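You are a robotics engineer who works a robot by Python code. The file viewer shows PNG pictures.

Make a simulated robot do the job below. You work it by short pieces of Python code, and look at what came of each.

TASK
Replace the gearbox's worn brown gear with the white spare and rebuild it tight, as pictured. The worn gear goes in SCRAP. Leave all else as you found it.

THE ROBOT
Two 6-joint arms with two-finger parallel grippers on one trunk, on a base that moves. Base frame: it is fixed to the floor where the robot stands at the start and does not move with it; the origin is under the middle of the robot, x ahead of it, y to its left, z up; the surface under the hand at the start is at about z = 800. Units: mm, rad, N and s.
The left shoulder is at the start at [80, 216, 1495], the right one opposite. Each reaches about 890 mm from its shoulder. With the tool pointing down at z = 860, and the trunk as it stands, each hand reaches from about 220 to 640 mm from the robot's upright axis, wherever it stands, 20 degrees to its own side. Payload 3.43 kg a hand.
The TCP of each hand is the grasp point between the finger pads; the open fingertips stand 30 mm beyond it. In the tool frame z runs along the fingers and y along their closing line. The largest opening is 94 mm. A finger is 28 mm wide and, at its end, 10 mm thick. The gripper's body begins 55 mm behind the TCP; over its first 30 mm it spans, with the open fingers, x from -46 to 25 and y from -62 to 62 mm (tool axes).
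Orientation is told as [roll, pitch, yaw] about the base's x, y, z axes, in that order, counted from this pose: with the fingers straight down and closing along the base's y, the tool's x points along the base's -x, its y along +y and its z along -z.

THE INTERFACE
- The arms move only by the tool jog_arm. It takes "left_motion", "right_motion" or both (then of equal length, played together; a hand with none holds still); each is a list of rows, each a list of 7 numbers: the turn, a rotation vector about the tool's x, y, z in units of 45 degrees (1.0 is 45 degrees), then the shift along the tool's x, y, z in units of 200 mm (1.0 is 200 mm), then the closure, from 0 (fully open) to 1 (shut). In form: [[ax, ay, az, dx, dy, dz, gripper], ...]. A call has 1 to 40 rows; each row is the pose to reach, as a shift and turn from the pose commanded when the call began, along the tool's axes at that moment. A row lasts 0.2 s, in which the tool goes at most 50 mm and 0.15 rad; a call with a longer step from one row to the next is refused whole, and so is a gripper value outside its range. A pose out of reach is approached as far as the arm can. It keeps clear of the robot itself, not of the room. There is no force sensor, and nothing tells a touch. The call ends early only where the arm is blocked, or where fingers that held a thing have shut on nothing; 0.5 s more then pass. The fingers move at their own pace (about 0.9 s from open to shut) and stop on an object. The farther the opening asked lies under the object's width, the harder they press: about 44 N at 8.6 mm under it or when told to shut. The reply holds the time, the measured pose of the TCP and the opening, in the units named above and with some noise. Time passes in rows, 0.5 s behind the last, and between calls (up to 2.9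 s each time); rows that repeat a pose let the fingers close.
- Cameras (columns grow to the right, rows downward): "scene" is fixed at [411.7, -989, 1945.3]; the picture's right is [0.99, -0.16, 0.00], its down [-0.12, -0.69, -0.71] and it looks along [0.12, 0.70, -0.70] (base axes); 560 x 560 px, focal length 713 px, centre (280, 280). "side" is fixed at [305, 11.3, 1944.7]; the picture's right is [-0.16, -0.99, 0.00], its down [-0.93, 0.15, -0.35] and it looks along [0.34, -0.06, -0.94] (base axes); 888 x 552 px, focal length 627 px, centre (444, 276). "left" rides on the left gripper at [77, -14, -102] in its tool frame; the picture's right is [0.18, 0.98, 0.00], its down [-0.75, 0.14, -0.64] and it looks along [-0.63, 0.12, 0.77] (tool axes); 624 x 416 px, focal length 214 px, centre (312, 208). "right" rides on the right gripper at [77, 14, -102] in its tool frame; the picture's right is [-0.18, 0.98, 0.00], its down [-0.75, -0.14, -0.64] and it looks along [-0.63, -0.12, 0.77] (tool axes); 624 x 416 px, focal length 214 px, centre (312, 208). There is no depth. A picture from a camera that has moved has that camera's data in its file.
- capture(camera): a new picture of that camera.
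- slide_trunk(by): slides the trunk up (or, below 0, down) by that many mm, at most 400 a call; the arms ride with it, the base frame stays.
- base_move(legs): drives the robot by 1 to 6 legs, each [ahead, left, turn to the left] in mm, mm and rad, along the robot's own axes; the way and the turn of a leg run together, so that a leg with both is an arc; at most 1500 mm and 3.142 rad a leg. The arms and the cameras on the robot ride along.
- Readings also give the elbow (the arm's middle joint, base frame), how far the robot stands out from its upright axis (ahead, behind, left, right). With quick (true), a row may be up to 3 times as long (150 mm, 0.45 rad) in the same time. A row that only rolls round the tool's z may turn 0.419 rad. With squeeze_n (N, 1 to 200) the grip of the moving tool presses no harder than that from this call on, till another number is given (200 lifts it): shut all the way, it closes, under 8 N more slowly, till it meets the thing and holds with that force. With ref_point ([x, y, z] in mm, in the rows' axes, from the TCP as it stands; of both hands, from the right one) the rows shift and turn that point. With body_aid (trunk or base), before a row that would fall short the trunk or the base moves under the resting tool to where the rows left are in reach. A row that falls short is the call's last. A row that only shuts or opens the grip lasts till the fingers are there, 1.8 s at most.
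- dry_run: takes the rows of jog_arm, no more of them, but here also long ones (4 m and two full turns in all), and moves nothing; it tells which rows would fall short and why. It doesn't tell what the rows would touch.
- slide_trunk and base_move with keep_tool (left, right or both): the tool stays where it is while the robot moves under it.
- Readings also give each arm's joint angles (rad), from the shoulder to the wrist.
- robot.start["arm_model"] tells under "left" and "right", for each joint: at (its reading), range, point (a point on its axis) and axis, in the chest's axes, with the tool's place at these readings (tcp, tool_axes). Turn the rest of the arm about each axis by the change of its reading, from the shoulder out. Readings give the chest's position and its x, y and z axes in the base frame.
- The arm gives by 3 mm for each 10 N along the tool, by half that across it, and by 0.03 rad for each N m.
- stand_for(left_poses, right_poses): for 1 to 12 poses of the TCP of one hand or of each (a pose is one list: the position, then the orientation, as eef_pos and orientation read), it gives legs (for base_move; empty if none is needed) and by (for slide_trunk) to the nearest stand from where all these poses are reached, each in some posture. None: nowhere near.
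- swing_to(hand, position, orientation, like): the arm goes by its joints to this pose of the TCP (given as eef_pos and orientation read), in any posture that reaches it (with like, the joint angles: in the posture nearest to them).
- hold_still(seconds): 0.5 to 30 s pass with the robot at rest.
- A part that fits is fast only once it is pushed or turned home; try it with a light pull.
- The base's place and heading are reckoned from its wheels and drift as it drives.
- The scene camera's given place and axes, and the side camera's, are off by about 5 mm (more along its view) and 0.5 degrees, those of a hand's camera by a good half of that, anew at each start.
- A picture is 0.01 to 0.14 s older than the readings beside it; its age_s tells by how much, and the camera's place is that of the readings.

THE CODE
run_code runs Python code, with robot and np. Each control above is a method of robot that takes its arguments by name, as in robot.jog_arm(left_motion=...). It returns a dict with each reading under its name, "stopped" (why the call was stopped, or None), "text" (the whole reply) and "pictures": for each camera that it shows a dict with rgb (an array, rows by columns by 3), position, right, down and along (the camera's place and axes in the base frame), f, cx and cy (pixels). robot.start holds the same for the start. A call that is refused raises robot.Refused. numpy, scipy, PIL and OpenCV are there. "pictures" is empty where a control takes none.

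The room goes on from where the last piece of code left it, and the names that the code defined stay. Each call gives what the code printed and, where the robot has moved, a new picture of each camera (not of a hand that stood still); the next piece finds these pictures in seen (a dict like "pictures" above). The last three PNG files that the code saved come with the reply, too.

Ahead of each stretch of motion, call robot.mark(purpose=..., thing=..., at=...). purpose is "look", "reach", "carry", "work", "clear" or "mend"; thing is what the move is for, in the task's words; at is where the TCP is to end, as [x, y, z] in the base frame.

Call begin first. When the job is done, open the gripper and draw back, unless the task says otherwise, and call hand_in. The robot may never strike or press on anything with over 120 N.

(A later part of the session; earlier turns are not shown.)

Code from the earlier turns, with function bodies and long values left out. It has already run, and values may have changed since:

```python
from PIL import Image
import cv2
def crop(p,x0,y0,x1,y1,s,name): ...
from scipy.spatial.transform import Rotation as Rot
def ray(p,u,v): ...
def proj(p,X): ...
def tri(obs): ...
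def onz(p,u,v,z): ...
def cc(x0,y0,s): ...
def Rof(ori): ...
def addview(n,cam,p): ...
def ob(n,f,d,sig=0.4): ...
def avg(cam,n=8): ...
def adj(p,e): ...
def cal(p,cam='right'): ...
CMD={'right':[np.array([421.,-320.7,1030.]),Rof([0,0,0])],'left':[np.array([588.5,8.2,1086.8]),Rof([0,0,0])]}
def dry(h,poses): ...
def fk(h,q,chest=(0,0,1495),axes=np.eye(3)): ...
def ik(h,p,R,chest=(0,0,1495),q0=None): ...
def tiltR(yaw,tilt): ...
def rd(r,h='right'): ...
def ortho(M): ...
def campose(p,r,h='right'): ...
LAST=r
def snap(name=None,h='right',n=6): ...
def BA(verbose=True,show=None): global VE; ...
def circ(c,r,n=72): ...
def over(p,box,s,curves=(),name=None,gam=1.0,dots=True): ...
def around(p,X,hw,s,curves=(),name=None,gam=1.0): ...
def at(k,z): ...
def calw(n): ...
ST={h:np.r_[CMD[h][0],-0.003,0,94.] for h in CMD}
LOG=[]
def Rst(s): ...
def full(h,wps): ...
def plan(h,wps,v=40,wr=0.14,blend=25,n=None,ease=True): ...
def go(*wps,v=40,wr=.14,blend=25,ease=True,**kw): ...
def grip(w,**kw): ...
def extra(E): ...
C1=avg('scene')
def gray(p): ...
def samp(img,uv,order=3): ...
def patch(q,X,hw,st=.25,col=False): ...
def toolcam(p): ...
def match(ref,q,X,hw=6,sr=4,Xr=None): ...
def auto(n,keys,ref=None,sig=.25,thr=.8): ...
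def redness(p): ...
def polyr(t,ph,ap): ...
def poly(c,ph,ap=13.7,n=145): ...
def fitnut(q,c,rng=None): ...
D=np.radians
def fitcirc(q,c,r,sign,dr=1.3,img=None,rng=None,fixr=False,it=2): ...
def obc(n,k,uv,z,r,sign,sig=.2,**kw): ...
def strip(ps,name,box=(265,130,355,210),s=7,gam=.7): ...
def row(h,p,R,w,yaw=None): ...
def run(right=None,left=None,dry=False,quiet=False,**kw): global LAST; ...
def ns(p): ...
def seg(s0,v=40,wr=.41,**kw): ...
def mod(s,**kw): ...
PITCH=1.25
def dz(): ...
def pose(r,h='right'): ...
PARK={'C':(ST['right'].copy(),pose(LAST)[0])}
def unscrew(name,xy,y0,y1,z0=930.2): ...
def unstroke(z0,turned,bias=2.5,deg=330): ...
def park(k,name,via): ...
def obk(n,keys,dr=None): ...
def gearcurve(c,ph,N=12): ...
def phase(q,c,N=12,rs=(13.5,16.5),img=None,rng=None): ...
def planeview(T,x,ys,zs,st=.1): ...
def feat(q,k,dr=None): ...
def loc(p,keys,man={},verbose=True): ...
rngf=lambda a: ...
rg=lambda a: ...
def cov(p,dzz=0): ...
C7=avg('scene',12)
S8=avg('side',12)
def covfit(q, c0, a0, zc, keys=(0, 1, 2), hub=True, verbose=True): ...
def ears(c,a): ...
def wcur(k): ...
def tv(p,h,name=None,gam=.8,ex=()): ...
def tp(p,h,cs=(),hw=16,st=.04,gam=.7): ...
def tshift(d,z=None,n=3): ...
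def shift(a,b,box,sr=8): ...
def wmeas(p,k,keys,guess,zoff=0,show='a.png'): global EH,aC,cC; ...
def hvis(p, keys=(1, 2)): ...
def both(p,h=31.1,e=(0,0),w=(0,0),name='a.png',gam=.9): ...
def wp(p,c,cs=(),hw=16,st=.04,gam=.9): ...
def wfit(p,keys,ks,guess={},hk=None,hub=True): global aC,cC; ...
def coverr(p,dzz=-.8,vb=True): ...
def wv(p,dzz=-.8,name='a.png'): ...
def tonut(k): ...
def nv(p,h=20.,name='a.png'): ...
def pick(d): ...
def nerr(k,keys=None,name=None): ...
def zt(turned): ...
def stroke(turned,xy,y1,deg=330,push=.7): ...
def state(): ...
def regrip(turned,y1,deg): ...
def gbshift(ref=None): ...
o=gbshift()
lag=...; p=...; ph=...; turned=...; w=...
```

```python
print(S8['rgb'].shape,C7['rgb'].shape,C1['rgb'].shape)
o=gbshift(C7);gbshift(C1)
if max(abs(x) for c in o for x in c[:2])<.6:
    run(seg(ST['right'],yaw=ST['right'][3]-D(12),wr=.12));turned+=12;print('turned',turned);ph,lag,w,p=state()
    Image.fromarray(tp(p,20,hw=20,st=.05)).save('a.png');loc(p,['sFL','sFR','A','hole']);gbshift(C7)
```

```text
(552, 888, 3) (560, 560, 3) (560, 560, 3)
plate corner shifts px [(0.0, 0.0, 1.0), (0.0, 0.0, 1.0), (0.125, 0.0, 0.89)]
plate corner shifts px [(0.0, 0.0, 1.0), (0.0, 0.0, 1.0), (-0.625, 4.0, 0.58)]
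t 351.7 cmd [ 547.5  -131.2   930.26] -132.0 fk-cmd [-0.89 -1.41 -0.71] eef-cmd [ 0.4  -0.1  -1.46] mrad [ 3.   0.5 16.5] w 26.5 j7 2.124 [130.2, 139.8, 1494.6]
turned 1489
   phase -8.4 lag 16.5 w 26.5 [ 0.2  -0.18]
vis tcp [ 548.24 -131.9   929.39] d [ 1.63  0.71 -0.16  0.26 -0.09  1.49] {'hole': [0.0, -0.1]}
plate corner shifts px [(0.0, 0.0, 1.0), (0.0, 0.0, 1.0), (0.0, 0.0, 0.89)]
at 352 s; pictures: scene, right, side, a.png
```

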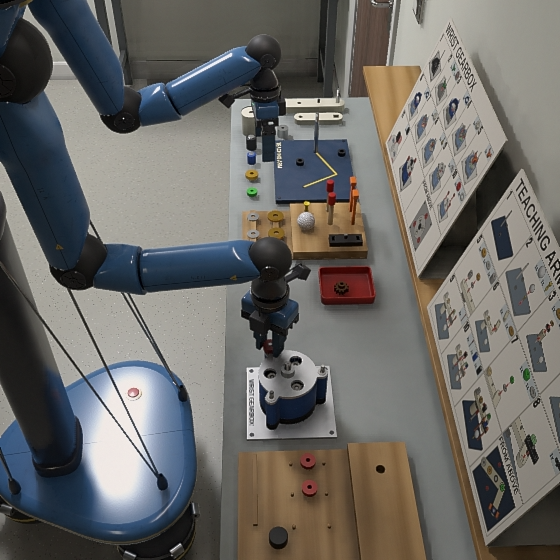

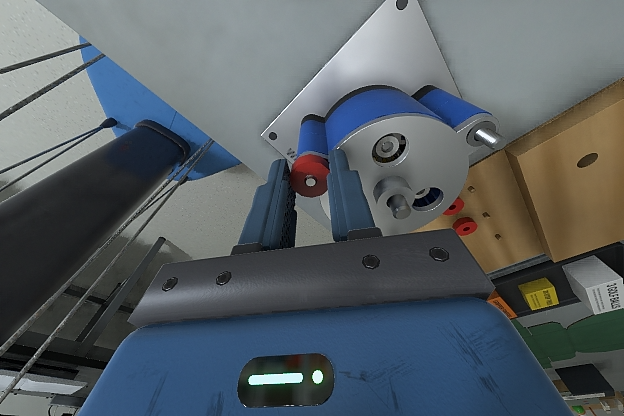

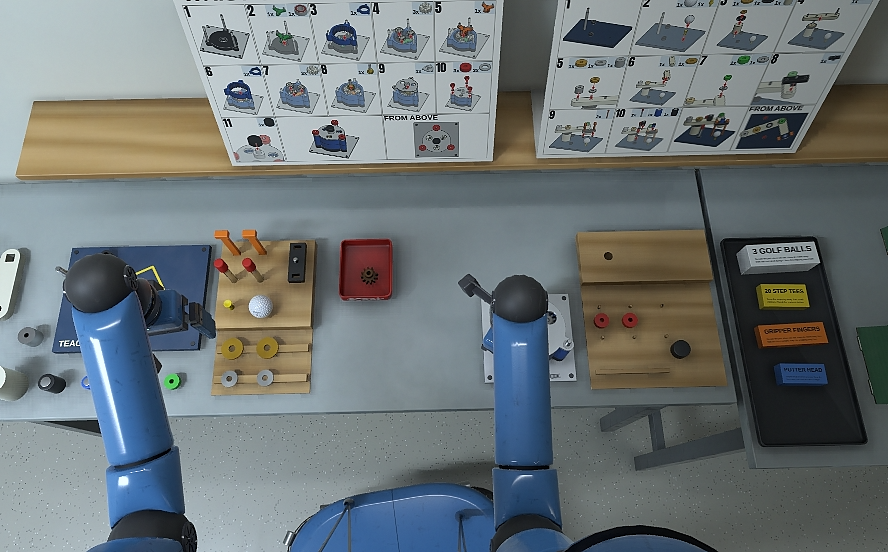

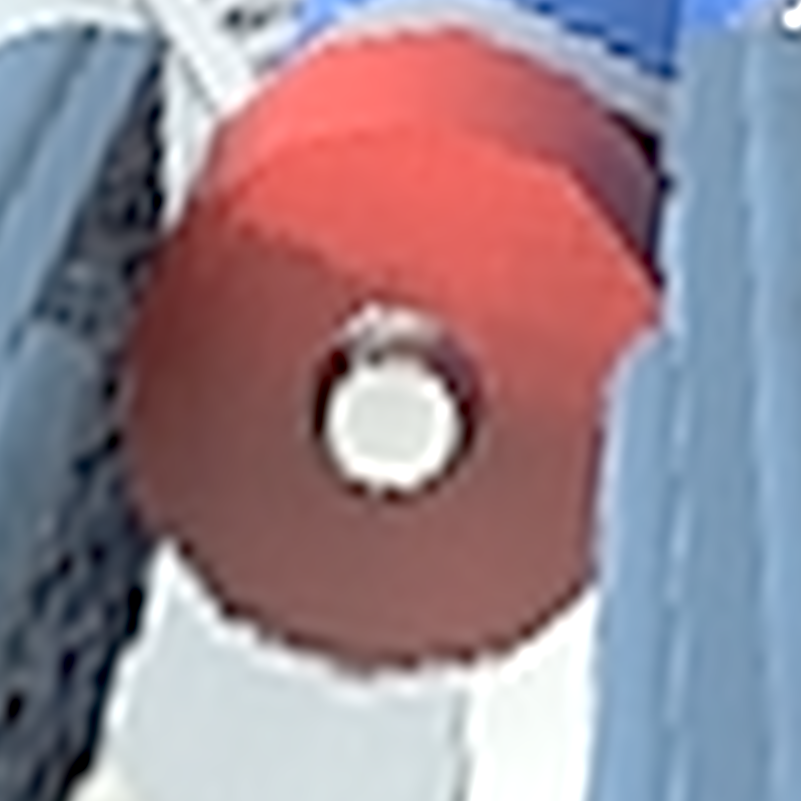

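```python
for i,l in enumerate(LOG[:48]):
    r_=l[4]
    if l[0]=='right' and 25.5<r_['right_gripper_width']<28: print(i,r_['time'],l[1][:3],round(np.degrees(l[1][3]),1),r_['right_gripper_width'],(1e3*Rot.from_matrix(l[3]@Rst(l[1]).T).as_rotvec()).round(1),round(l[2][2]-l[1][2],2))
for n_ in ['N1','N2','N3','N4','N5']:
    p=globals()[n_];print(n_,round(np.degrees(np.arctan2(-p['R'][1,0],-p['R'][0,0])),1),end=' ');ns(p)
```

```text
12 24.3 [ 531.5 -241.3  930.3] -173.0 25.9 [ 0.2 -3.5  3.1] 0.6
13 26.3 [ 531.5 -241.3  930.7] -83.0 25.9 [ 3.9 -2.3  0.6] 0.58
14 29.0 [ 531.5 -241.3  931.8] 140.0 25.9 [-1.7  1.2  0.7] -0.15
15 29.7 [ 531.5 -241.3  935. ] 140.0 25.9 [-1.3  1.6  2.6] -3.0
16 38.5 [ 531.5  -241.3   935.03] 140.0 25.9 [ 0.5  0.4 -4.1] -2.5
17 47.4 [ 531.5  -241.3   936.98] 140.0 25.9 [6.4 2.1 5.6] -3.45
18 56.3 [ 531.5  -241.3   938.12] 140.0 25.9 [-1.5  1.2  0.6] -3.15
19 65.2 [ 531.5  -241.3   939.27] 140.0 25.9 [-1.9  0.9  3.6] 0.63
20 66.4 [ 531.5 -241.3  968. ] 140.0 25.9 [-2.2  0.   0.4] -0.39
21 70.9 [ 574.5 -386.   843. ] -8.0 25.9 [-3.9 -1.7  1.6] 1.46
22 71.8 [ 574.5 -386.   839.2] -8.0 25.9 [-4.  -1.9  3.6] 1.23
26 82.7 [ 634.   -199.7   931.33] 151.0 26.3 [-0.1  0.1 -1.1] -0.12
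27 91.6 [ 634.   -199.7   932.47] 151.0 26.3 [ 1.2 -2.4  4. ] 1.48
28 100.2 [ 634.   -199.7   933.62] 151.0 26.3 [0.7 2.9 5.9] 0.78
29 109.0 [ 634.   -199.7   934.76] 151.0 26.3 [ 3.   0.2 -0.9] 1.11
30 116.7 [ 634.   -199.7   938.69] 1.0 26.3 [-2.6 -1.3  1.7] 0.13
31 117.9 [ 634.  -199.7  948. ] 1.0 26.3 [-0.7 -1.9  0.9] -0.23
32 120.0 [ 582. -332.  843.] -8.0 26.3 [-1.1 -6.6  1.2] 1.74
33 121.1 [ 582.   -332.    837.86] -8.0 26.3 [ 0.6 -4.1  1.1] 1.28
37 132.4 [ 547.1  -131.7   931.55] 157.0 26.3 [-0.1  0.1  2.2] 0.24
38 141.3 [ 547.1  -131.7   932.69] 157.0 26.3 [-2.1  0.4 -0.1] 0.08
39 150.1 [ 547.1  -131.7   933.84] 157.0 26.3 [2.  0.7 1.4] 0.19
40 159.0 [ 547.1  -131.7   934.98] 157.0 26.3 [-2.3 -0.6  2.9] 0.98
41 166.5 [ 547.1  -131.7   938.91] 7.0 26.3 [-4.2 -6.4  3.7] 0.46
42 168.4 [ 547.1 -131.7  948. ] 7.0 26.3 [-2.3 -0.6  0.8] -0.29
43 171.0 [ 521. -328.  843.] -8.0 26.3 [ 1.5 -2.6 -1.6] -0.75
44 171.5 [ 521.   -328.    840.35] -8.0 26.3 [ 1.5 -2.6  0.4] -0.19
N1 -172.8 nut [ 0.2   0.21  0.78 13.32  0.12]
N2 -83.0 nut [ 0.2   0.15  0.31 13.42  0.25]
N3 140.0 nut [ 0.11  0.29  0.91 13.41  0.26]
N4 140.1 nut [ 0.05  0.31  2.97 13.37  0.22]
N5 139.8 nut [ 0.31  0.18  0.27 13.45  0.24]
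at 352 s; pictures: none, as the robot has not moved
```

```python
run(seg(ST['right'],yaw=ST['right'][3]-D(15),wr=.14));turned+=15;print('turned',turned);ph,lag,w,p=state()
Image.fromarray(tp(p,20,hw=20,st=.05)).save('a.png')
```

```text
t 352.7 cmd [ 547.5  -131.2   930.26] -147.0 fk-cmd [-1.28 -0.66 -0.76] eef-cmd [ 0.4   0.2  -1.56] mrad [ 2.8 -0.4  4.3] w 26.5 j7 2.4 [130.6, 139.4, 1494.5]
turned 1504
   phase 9.0 lag 4.3 w 26.5 [ 0.12 -0.16]
at 353 s; pictures: scene, right, side, a.png
```

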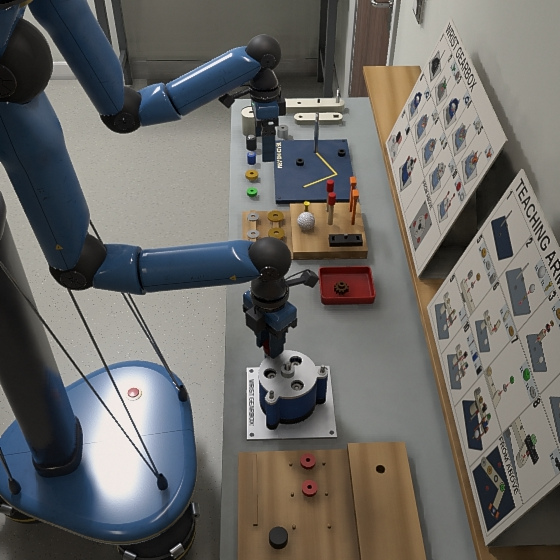

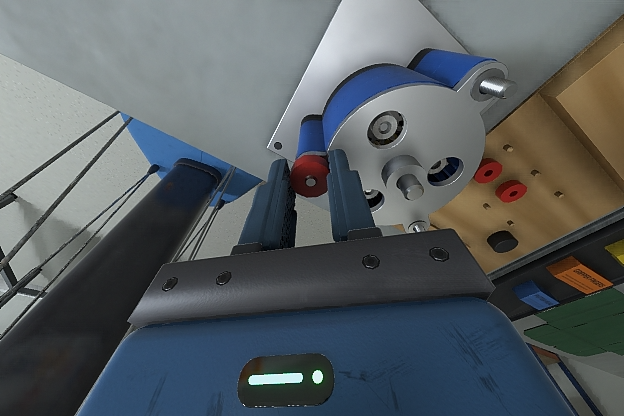

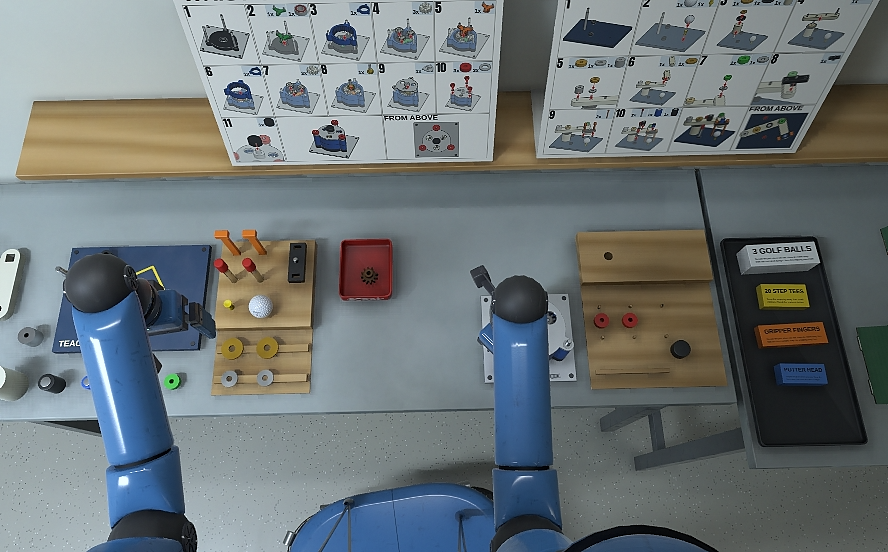

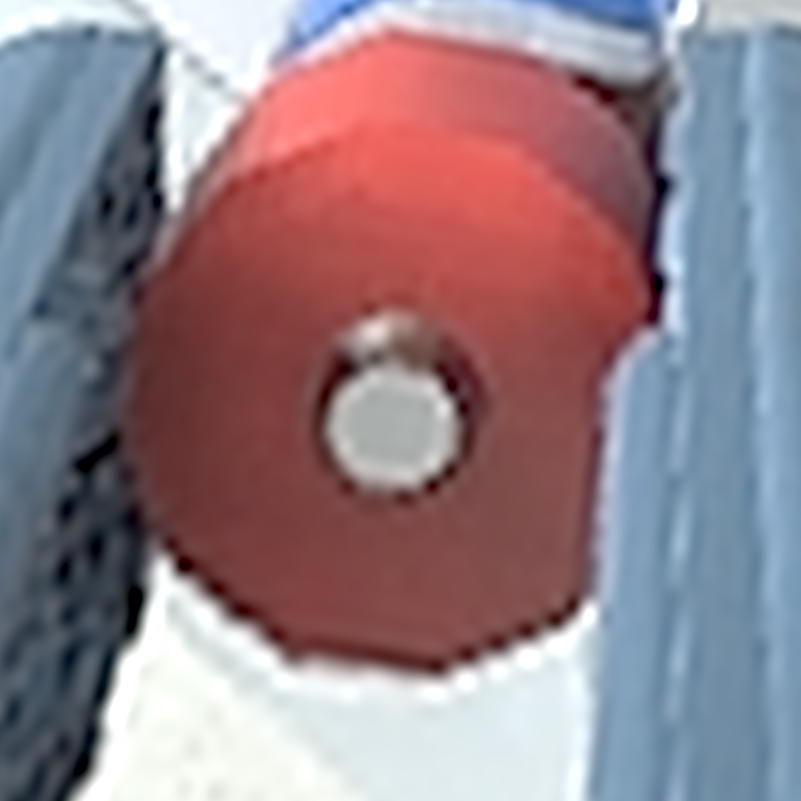

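```python
robot.mark(purpose='clear',thing='red nut',at=[547.5,-131.2,972])
grip(38)
def tonut(k):
    g=PARK[k][0];y=ST['right'][3]
    robot.mark(purpose='reach',thing='red nut',at=list(g[:3]))
    go(dict(z=972,yaw=y+(D(-8)-y)*.08),dict(p=(g[0],g[1],972),yaw=y+(D(-8)-y)*.95),dict(z=900,yaw=D(-8)),dict(z=842),blend=20)
    p=snap();return nv(p,h=20+p['tcp'][2]-839.6)
a,c=tonut('A')
```

```text
t 353.6 cmd [ 547.5  -131.2   930.26] -147.0 fk-cmd [-1.28 -0.66 -0.76] eef-cmd [ 0.5   0.2  -1.86] mrad [ 2.8 -0.4 -4.7] w 38.6 j7 2.409 [130.7, 139.3, 1494.5]
t 358.4 cmd [ 582. -332.  842.] -8.0 fk-cmd [-2.15 -1.5  -0.79] eef-cmd [-1.2 -0.5 -1.6] mrad [ 4.5  1.7 -1.8] w 38.6 j7 -0.464 [131.7, 139.0, 1495.4]
nut [-1.59  0.88 29.81 13.54  0.15] bore [-1.69  0.84] 4.1 0.1
at 358 s; pictures: scene, right, side, a.png
```

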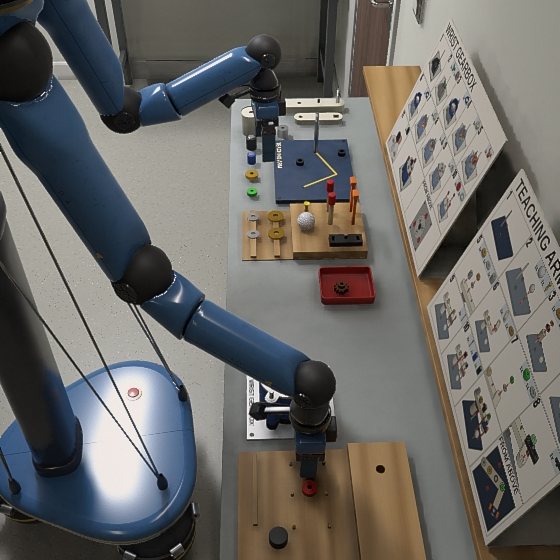

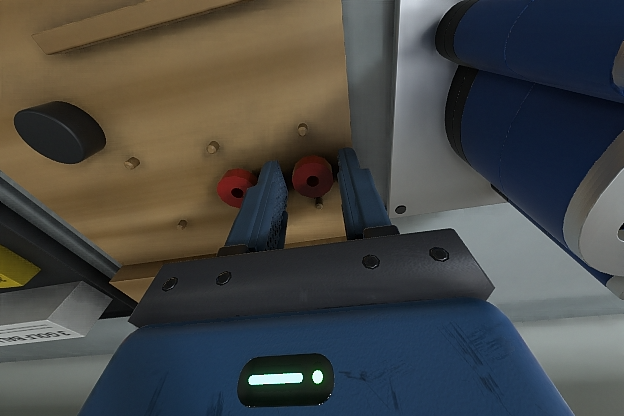

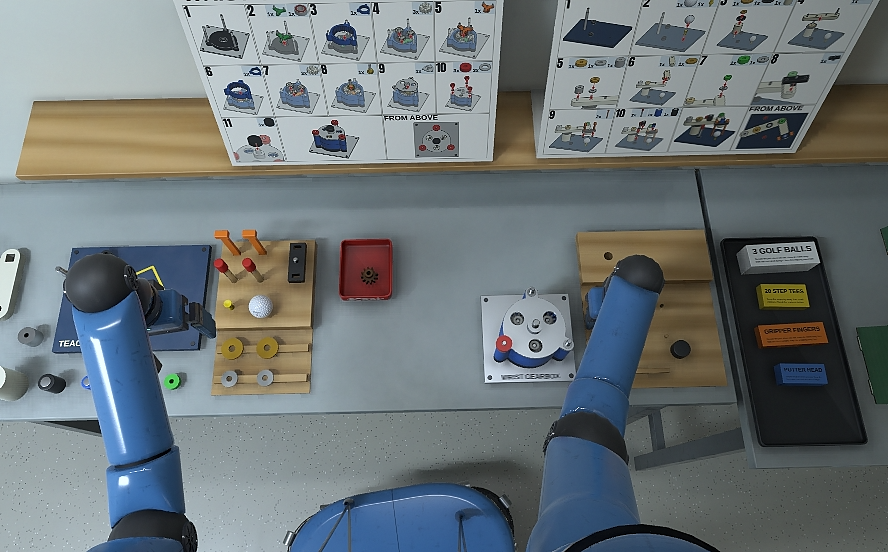

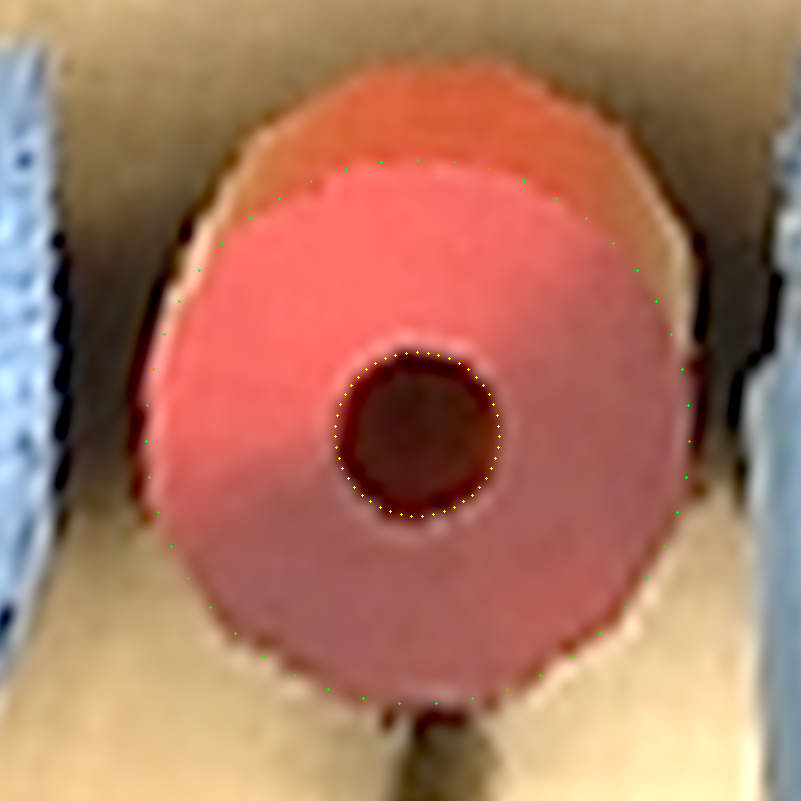

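```python
def pick(d,z=839.8):
    s=ST['right'].copy();s[:2]+=(CMD['right'][1]@np.r_[d,0])[:2];s[2]=z
    run([s,mod(s,w=0)]);return nv(snap(),name=None)
def tostud(k,xy,y1):
    robot.mark(purpose='carry',thing='red nut',at=[*xy,935])
    go(dict(z=915),dict(z=975,yaw=D(20)),dict(p=(*xy,975),yaw=D(y1-7)),dict(z=952.5,yaw=D(y1)),v=25,blend=20)
    return nerr(k,name='a.png')
pick(c[:2]*.75)
e=tostud('A',(635.2,-198.5),151)
```

```text
t 359.3 cmd [ 583.34 -331.55  839.8 ] -8.0 fk-cmd [-2.27 -1.15 -0.6 ] eef-cmd [-0.84 -0.65 -2.7 ] mrad [ 5.1  2.5 -1.9] w 26.1 j7 -0.461 [131.5, 139.2, 1495.4]
nut [-1.1  -0.03  0.96 13.64  0.43] bore [-1.11 -0.08] 4.1 0.15
t 364.7 cmd [ 635.2 -198.5  952.5] 151.0 fk-cmd [-1.2  -1.2  -0.28] eef-cmd [ 0.8  1.1 -0.9] mrad [ 3.1  4.3 -0.8] w 26.0 j7 -2.915 [131.7, 139.2, 1495.4]
nut [-1.08  0.09 29.71 13.5   0.28] bore [-1.11  0.01] 4.11 0.1
vis tcp [ 634.13 -199.75  952.21] d [ 0.12 -0.04 -0.01 -0.04 -0.02 -0.36] {'sFL': [-0.0, -0.1], 'sFR': [0.0, 0.0]}
nut bottom - stud [-0.76  0.42  4.08]
at 365 s; pictures: scene, right, side, a.png
```

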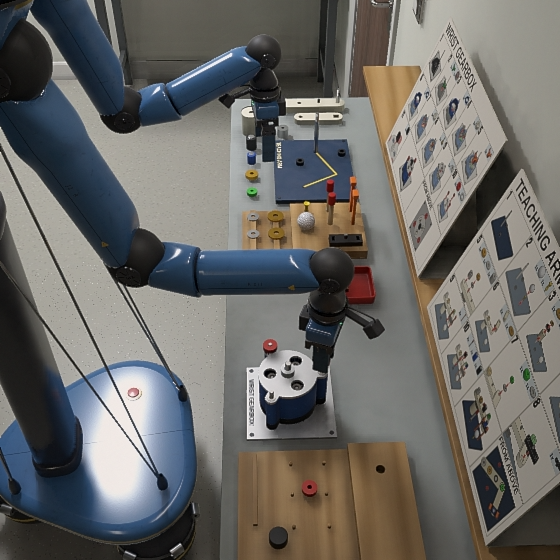

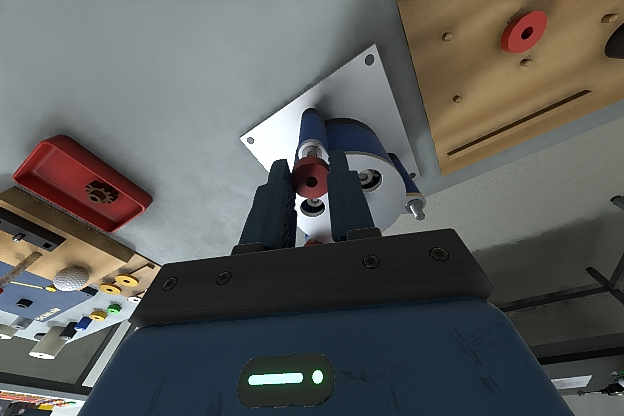

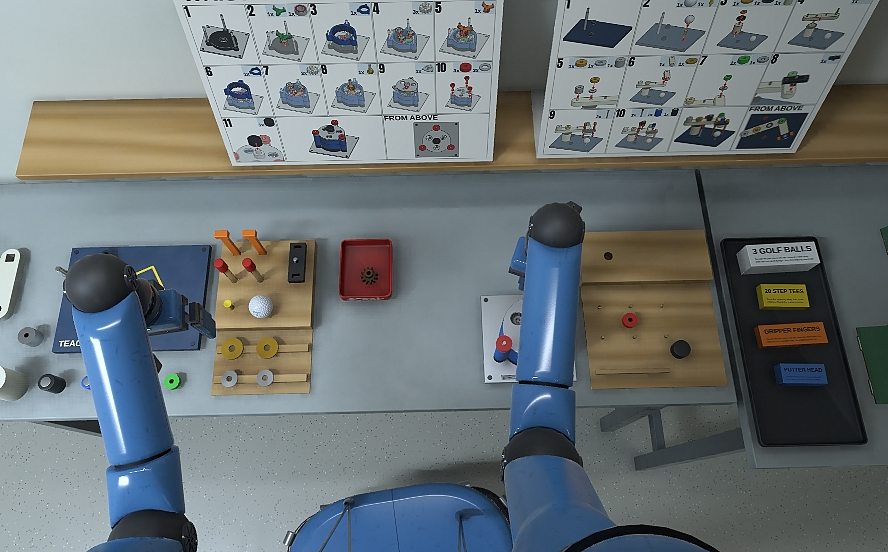

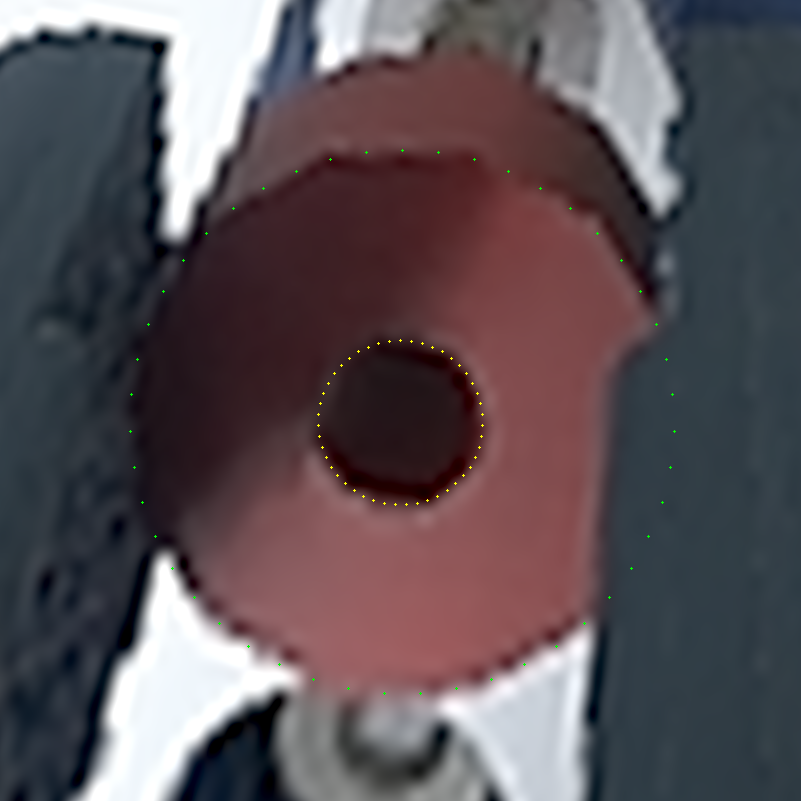

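```python
def puton(k,e,y1,xy):
    s=ST['right'];b=s[:2]-.5*e[:2]
    go(dict(p=(*b,950)),dict(z=943),v=2.5,blend=1);nerr(k)
    assert dz()<1.8
    go(dict(z=933.2),v=4);nerr(k)
    robot.mark(purpose='work',thing='red nut',at=[*xy,930.3])
    run(seg(ST['right'],p=(*xy,933.2-PITCH*330/360),yaw=D(y1-330)));nerr(k,name='a.png')
puton('A',e,151,(634.3,-199.2))
```

```text
t 366.4 cmd [ 635.58 -198.71  943.  ] 151.0 fk-cmd [-1.8  -0.93 -1.01] eef-cmd [ 0.52 -0.19 -2.1 ] mrad [ 3.4  5.3 -2.9] w 26.0 j7 -2.913 [131.7, 139.2, 1495.4]
nut [-1.04  0.03 28.58 13.51  0.18] bore [-1.09  0.02] 4.12 0.1
vis tcp [ 634.41 -199.97  941.9 ] d [ 0.63 -0.33 -0.09 -0.04 -0.28  0.48] {'sNR': [0.2, -0.3], 'sFL': [-0.2, -0.1], 'sFR': [0.0, 0.2]}
nut bottom - stud [-0.49  0.19 -6.23]
t 367.5 cmd [ 635.58 -198.71  933.2 ] 151.0 fk-cmd [-0.68 -1.5   2.08] eef-cmd [-0.78 -0.69  3.1 ] mrad [ 2.5 -1.7 -1.9] w 26.0 j7 -2.915 [129.3, 140.2, 1495.1]
nut [-0.86 -0.01  0.03 13.47  0.17] bore [-0.89  0.02] 4.16 0.1
vis tcp [ 634.63 -200.07  935.13] d [-0.27  0.14 -0.15 -0.07  0.08 -0.74] {'sFL': [-0.0, -0.2], 'sFR': [0.0, 0.1]}
nut bottom - stud [  0.15  -0.05 -13.01]
t 371.3 cmd [ 634.3  -199.2   932.05] -179.0 fk-cmd [-0.3  -0.72  1.66] eef-cmd [2.9  1.1  1.35] mrad [ 1.3 -5.6  4.7] w 26.0 j7 2.838 [129.8, 140.1, 1495.0]
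nut [ 0.86  1.07 20.15 14.99  0.59] bore [-1.04  0.08] 4.13 0.1
vis tcp [ 634.4  -199.59  933.8 ] d [ 0.4   0.33  0.09  0.28 -0.11  2.14] {'sFL': [-0.1, 0.4], 'sFR': [0.0, -0.4]}
nut bottom - stud [ -0.19  -0.11 -14.34]
at 371 s; pictures: scene, right, side, a.png
```

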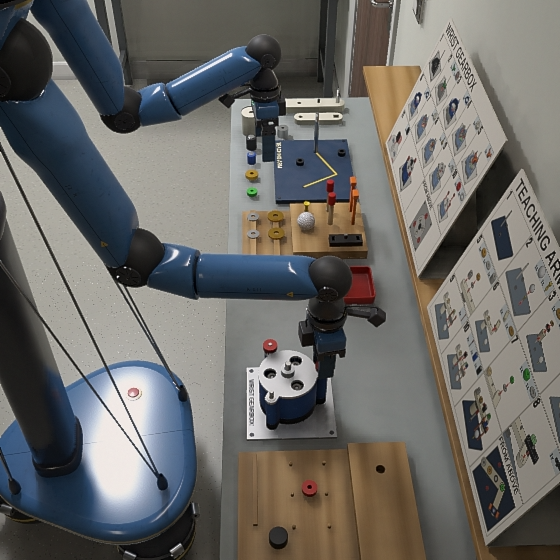

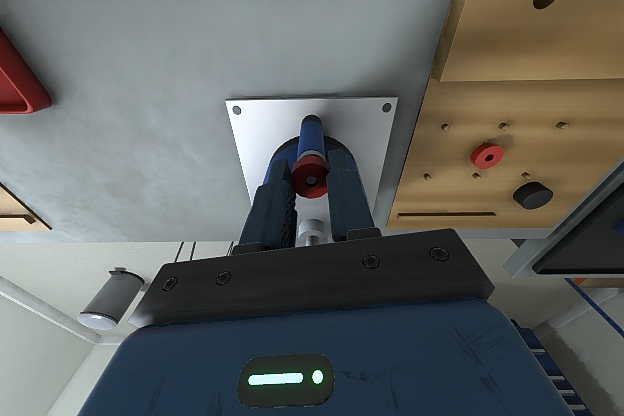

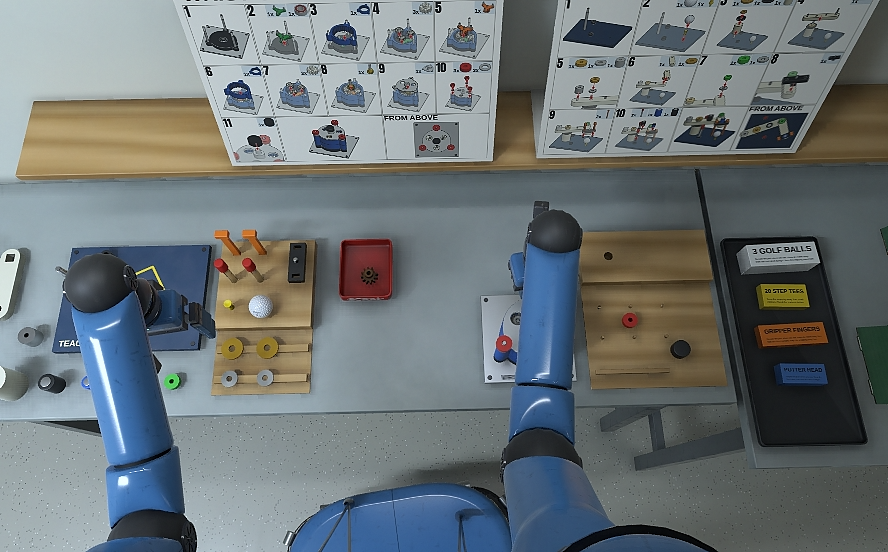

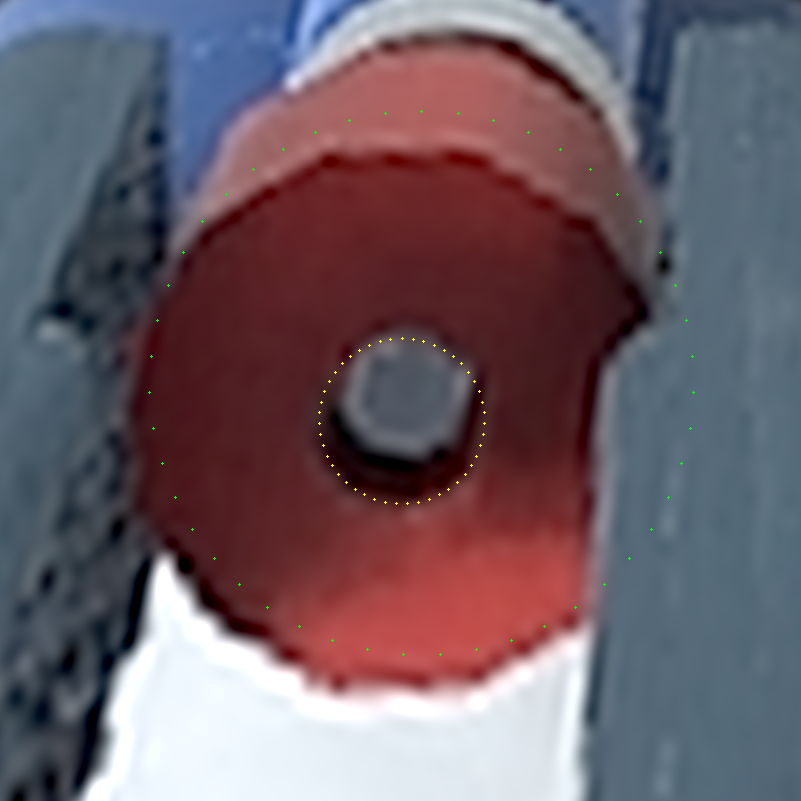

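```python
turned=330;ps=[]
for i in range(3):
    turned=stroke(turned,(634.3,-199.2),151);ps.append(state()[3])
turned=regrip(turned,31,150);ph,lag,w,p=state();ps.append(p)
Image.fromarray(np.hstack([tp(p,20,hw=20,st=.1) for p in ps])).save('a.png')
```

```text
t 380.2 cmd [ 634.3  -199.2   932.31] -179.0 fk-cmd [-0.59 -0.32  0.69] eef-cmd [0.7  1.1  1.09] mrad [-2.1  0.6 -4.7] w 26.0 j7 2.85 [129.2, 139.9, 1495.0]
   phase -1.6 lag -4.7 w 26.0 [1.21 0.12]
t 388.9 cmd [ 634.3  -199.2   931.16] -179.0 fk-cmd [-1.16 -1.08  0.31] eef-cmd [-0.5   0.2   0.74] mrad [-2.6 -1.3  5.3] w 26.0 j7 2.838 [129.7, 140.2, 1495.0]
   phase 0.1 lag 5.3 w 26.0 [0.49 0.05]
t 397.6 cmd [ 634.3  -199.2   930.02] -179.0 fk-cmd [-1.02 -1.12  0.55] eef-cmd [-0.4  -0.7  -0.52] mrad [-1.5  2.5 -3.7] w 26.0 j7 2.847 [129.2, 140.5, 1495.1]
   phase -1.3 lag -3.7 w 26.0 [ 0.95 -0.07]
t 404.1 cmd [ 634.3 -199.2  930. ] -119.0 fk-cmd [-0.73  0.8   0.52] eef-cmd [ 1.1  1.7 -1.6] mrad [ 2.2 -2.7 13.5] w 26.1 j7 1.785 [131.5, 138.3, 1494.8]
   phase -0.5 lag 13.5 w 26.1 [-2.24  0.05]
at 404 s; pictures: scene, right, side, a.png
```

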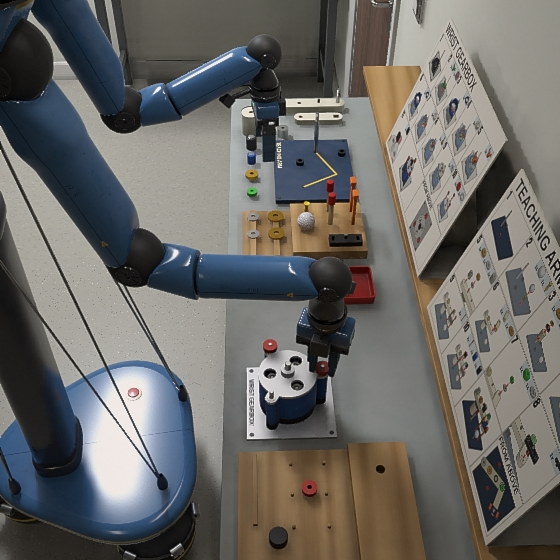

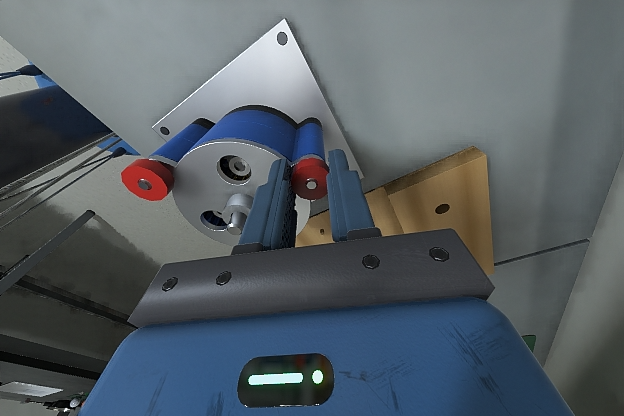

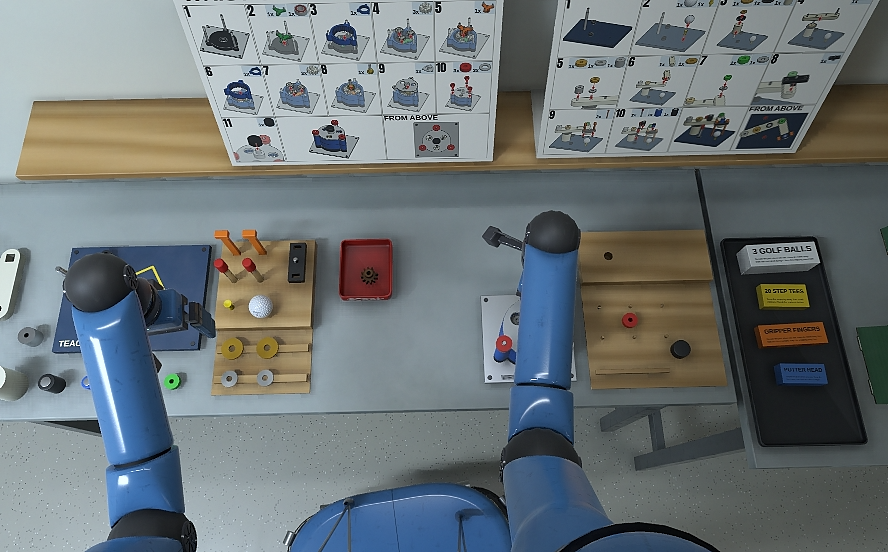

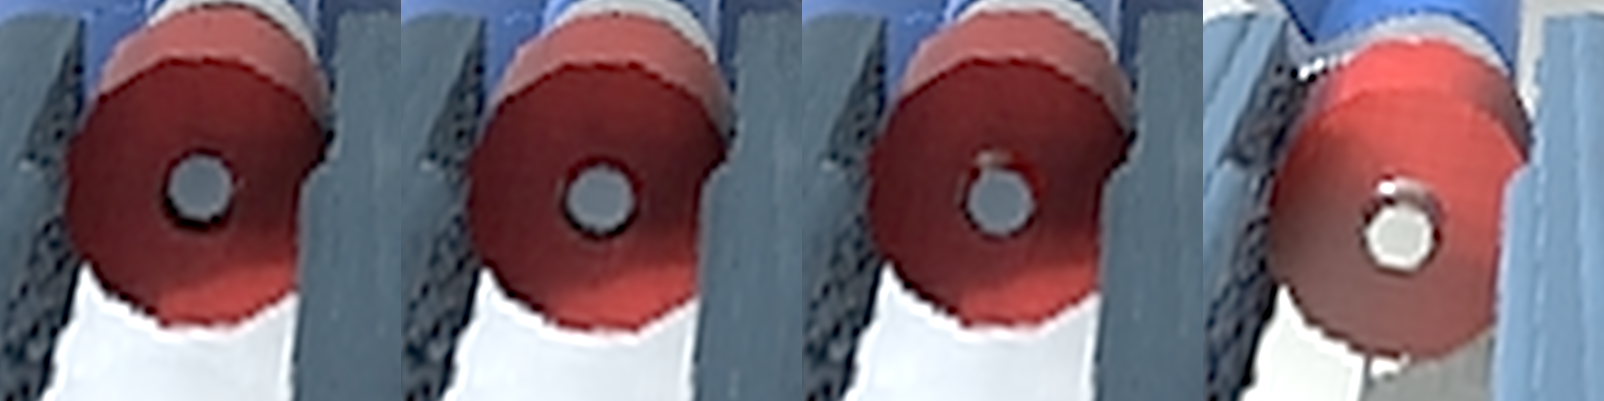

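```python
def finish():
    global turned
    tot=0;last=ph
    for i in range(4):
        run(seg(ST['right'],yaw=ST['right'][3]-D(16),wr=.14));turned+=16;p_,lag,w,p=state()
        d=(last-p_+8)%30-8;last=p_;print('turned',turned,'slip',round(d,1))
        if d>11: break
    Image.fromarray(tp(p,20,hw=20,st=.05)).save('a.png')
finish()
```

```text
t 405.3 cmd [ 634.3 -199.2  930. ] -135.0 fk-cmd [0.01 0.38 0.56] eef-cmd [ 1.9  1.8 -1.1] mrad [ 1.5 -1.5 11.7] w 26.8 j7 2.066 [131.3, 140.0, 1494.5]
   phase -7.9 lag 11.7 w 26.8 [-0.95 -0.1 ]
turned 1486 slip 7.4
t 406.4 cmd [ 634.3 -199.2  930. ] -151.0 fk-cmd [-0.65 -1.52  0.76] eef-cmd [-1.2 -0.7 -0.8] mrad [ 2.2 -2.7  6. ] w 26.4 j7 2.346 [129.3, 139.7, 1495.9]
   phase 6.5 lag 6.0 w 26.4 [ 1.46 -0.13]
turned 1502 slip 15.6
at 406 s; pictures: scene, right, side, a.png
```

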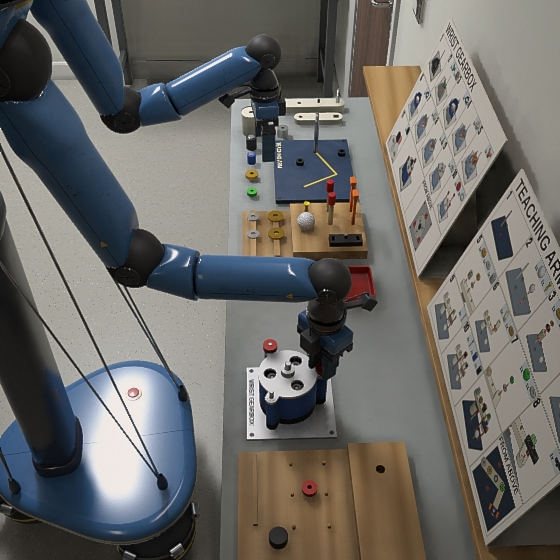

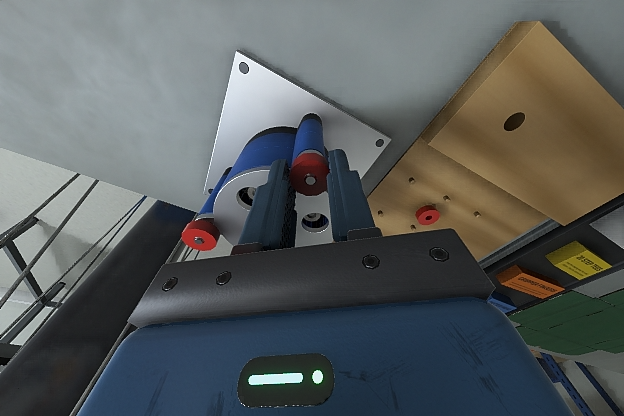

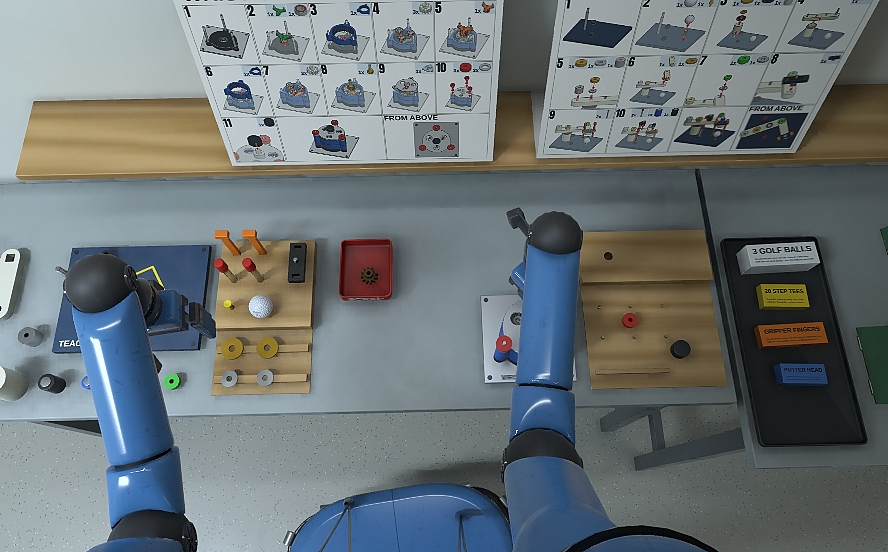

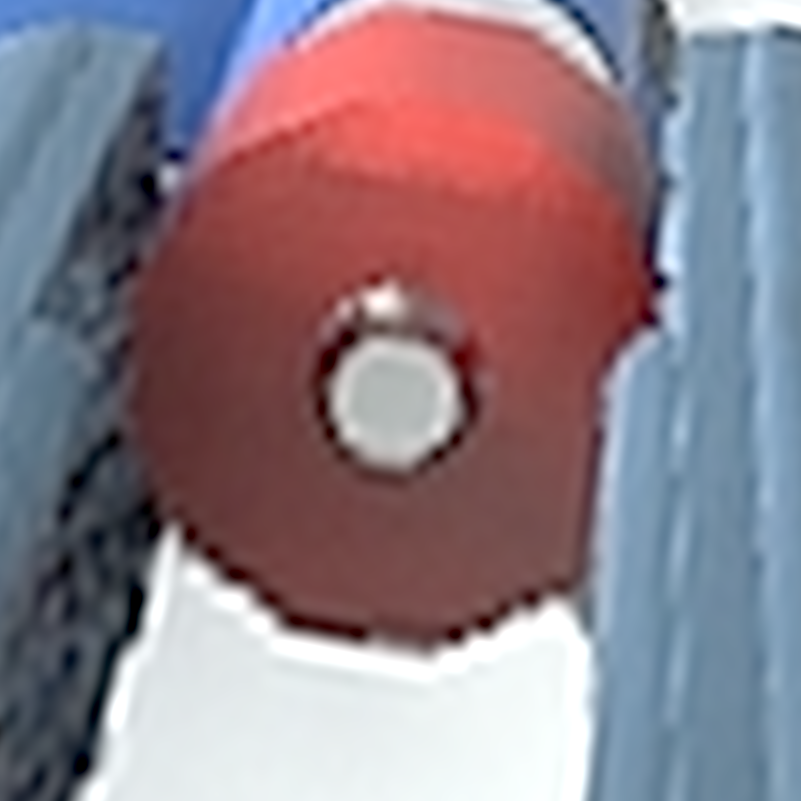

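```python
robot.mark(purpose='clear',thing='red nut',at=[634.3,-199.2,972])
grip(38)
a,c=tonut('C')
```

```text
t 407.1 cmd [ 634.3 -199.2  930. ] -151.0 fk-cmd [-1.07 -1.4   0.12] eef-cmd [-0.8 -0.6 -1.3] mrad [ 2.7 -0.8 -2. ] w 38.3 j7 2.354 [129.7, 139.6, 1495.9]
t 412.4 cmd [ 574.5 -386.   842. ] -8.0 fk-cmd [-0.34 -1.82  0.86] eef-cmd [-0.2 -1.6 -0.4] mrad [-2.8 -0.3  1.6] w 38.3 j7 -0.564 [129.4, 139.6, 1495.9]
nut [-0.41  1.77 29.43 13.58  0.1 ] bore [-0.68  1.76] 4.19 0.1
at 412 s; pictures: scene, right, side, a.png
```

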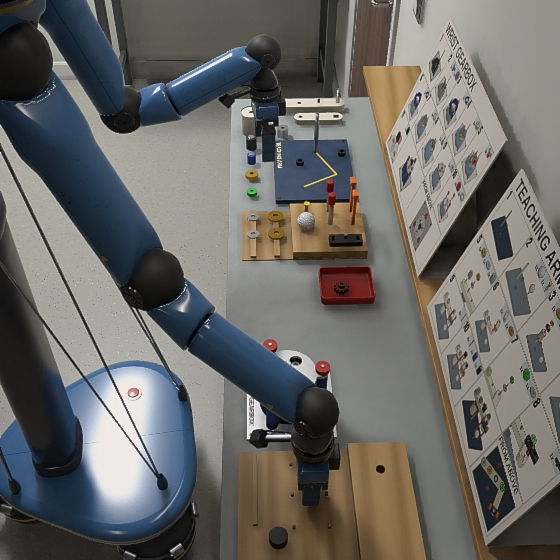

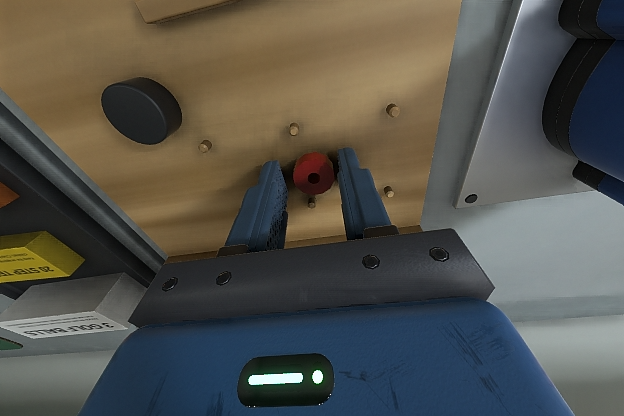

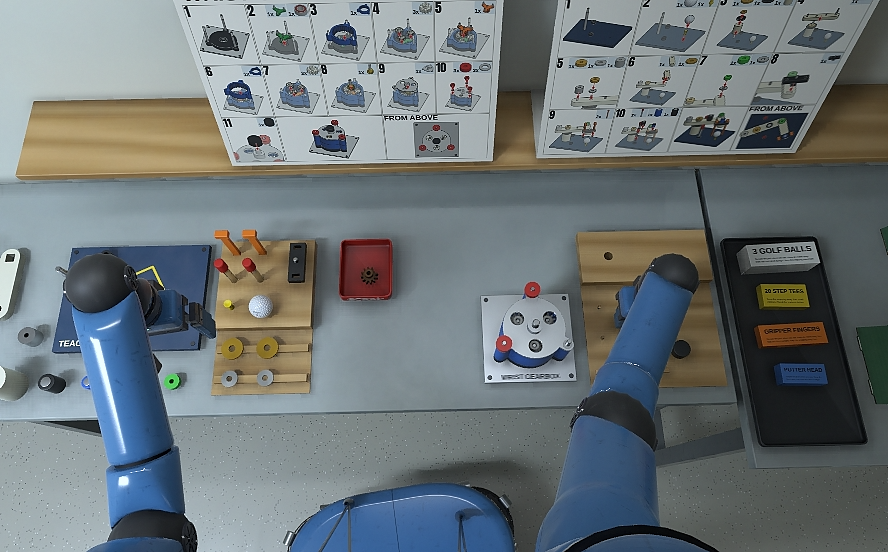

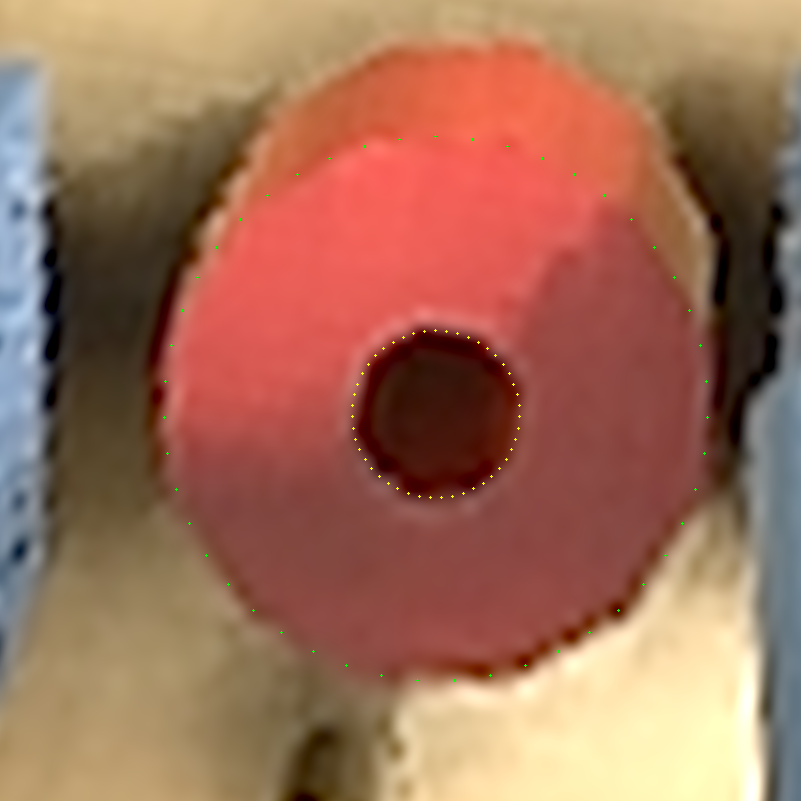

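```python
pick(c[:2]*.75,z=839.2)
e=tostud('C',(532.2,-240.0),140)
```

```text
t 413.4 cmd [ 575.19 -384.76  839.2 ] -8.0 fk-cmd [-1.07 -0.51  0.2 ] eef-cmd [-0.79  0.06  0.9 ] mrad [-2.8 -0.3  1.6] w 26.2 j7 -0.56 [129.5, 139.5, 1495.9]
nut [ 0.51 -0.1  28.51 13.37  0.33] bore [ 0.12 -0.02] 4.15 0.1
t 418.6 cmd [ 532.2 -240.   952.5] 140.0 fk-cmd [-2.   -0.81  0.48] eef-cmd [-1.6 -0.3 -0.7] mrad [-1.9  0.9  0.5] w 26.1 j7 -2.913 [129.7, 139.4, 1495.9]
nut [ 0.22  0.07  0.42 13.48  0.27] bore [0.15 0.08] 4.07 0.05
vis tcp [ 529.89 -240.65  952.45] d [-0.31  0.16 -0.53 -0.23  0.26 -0.09] {'sNR': [-0.0, -0.2], 'A': [0.4, -0.1], 'SH': [-0.5, 0.2]}
nut bottom - stud [-1.18 -0.    4.04]
at 419 s; pictures: scene, right, side, a.png
```

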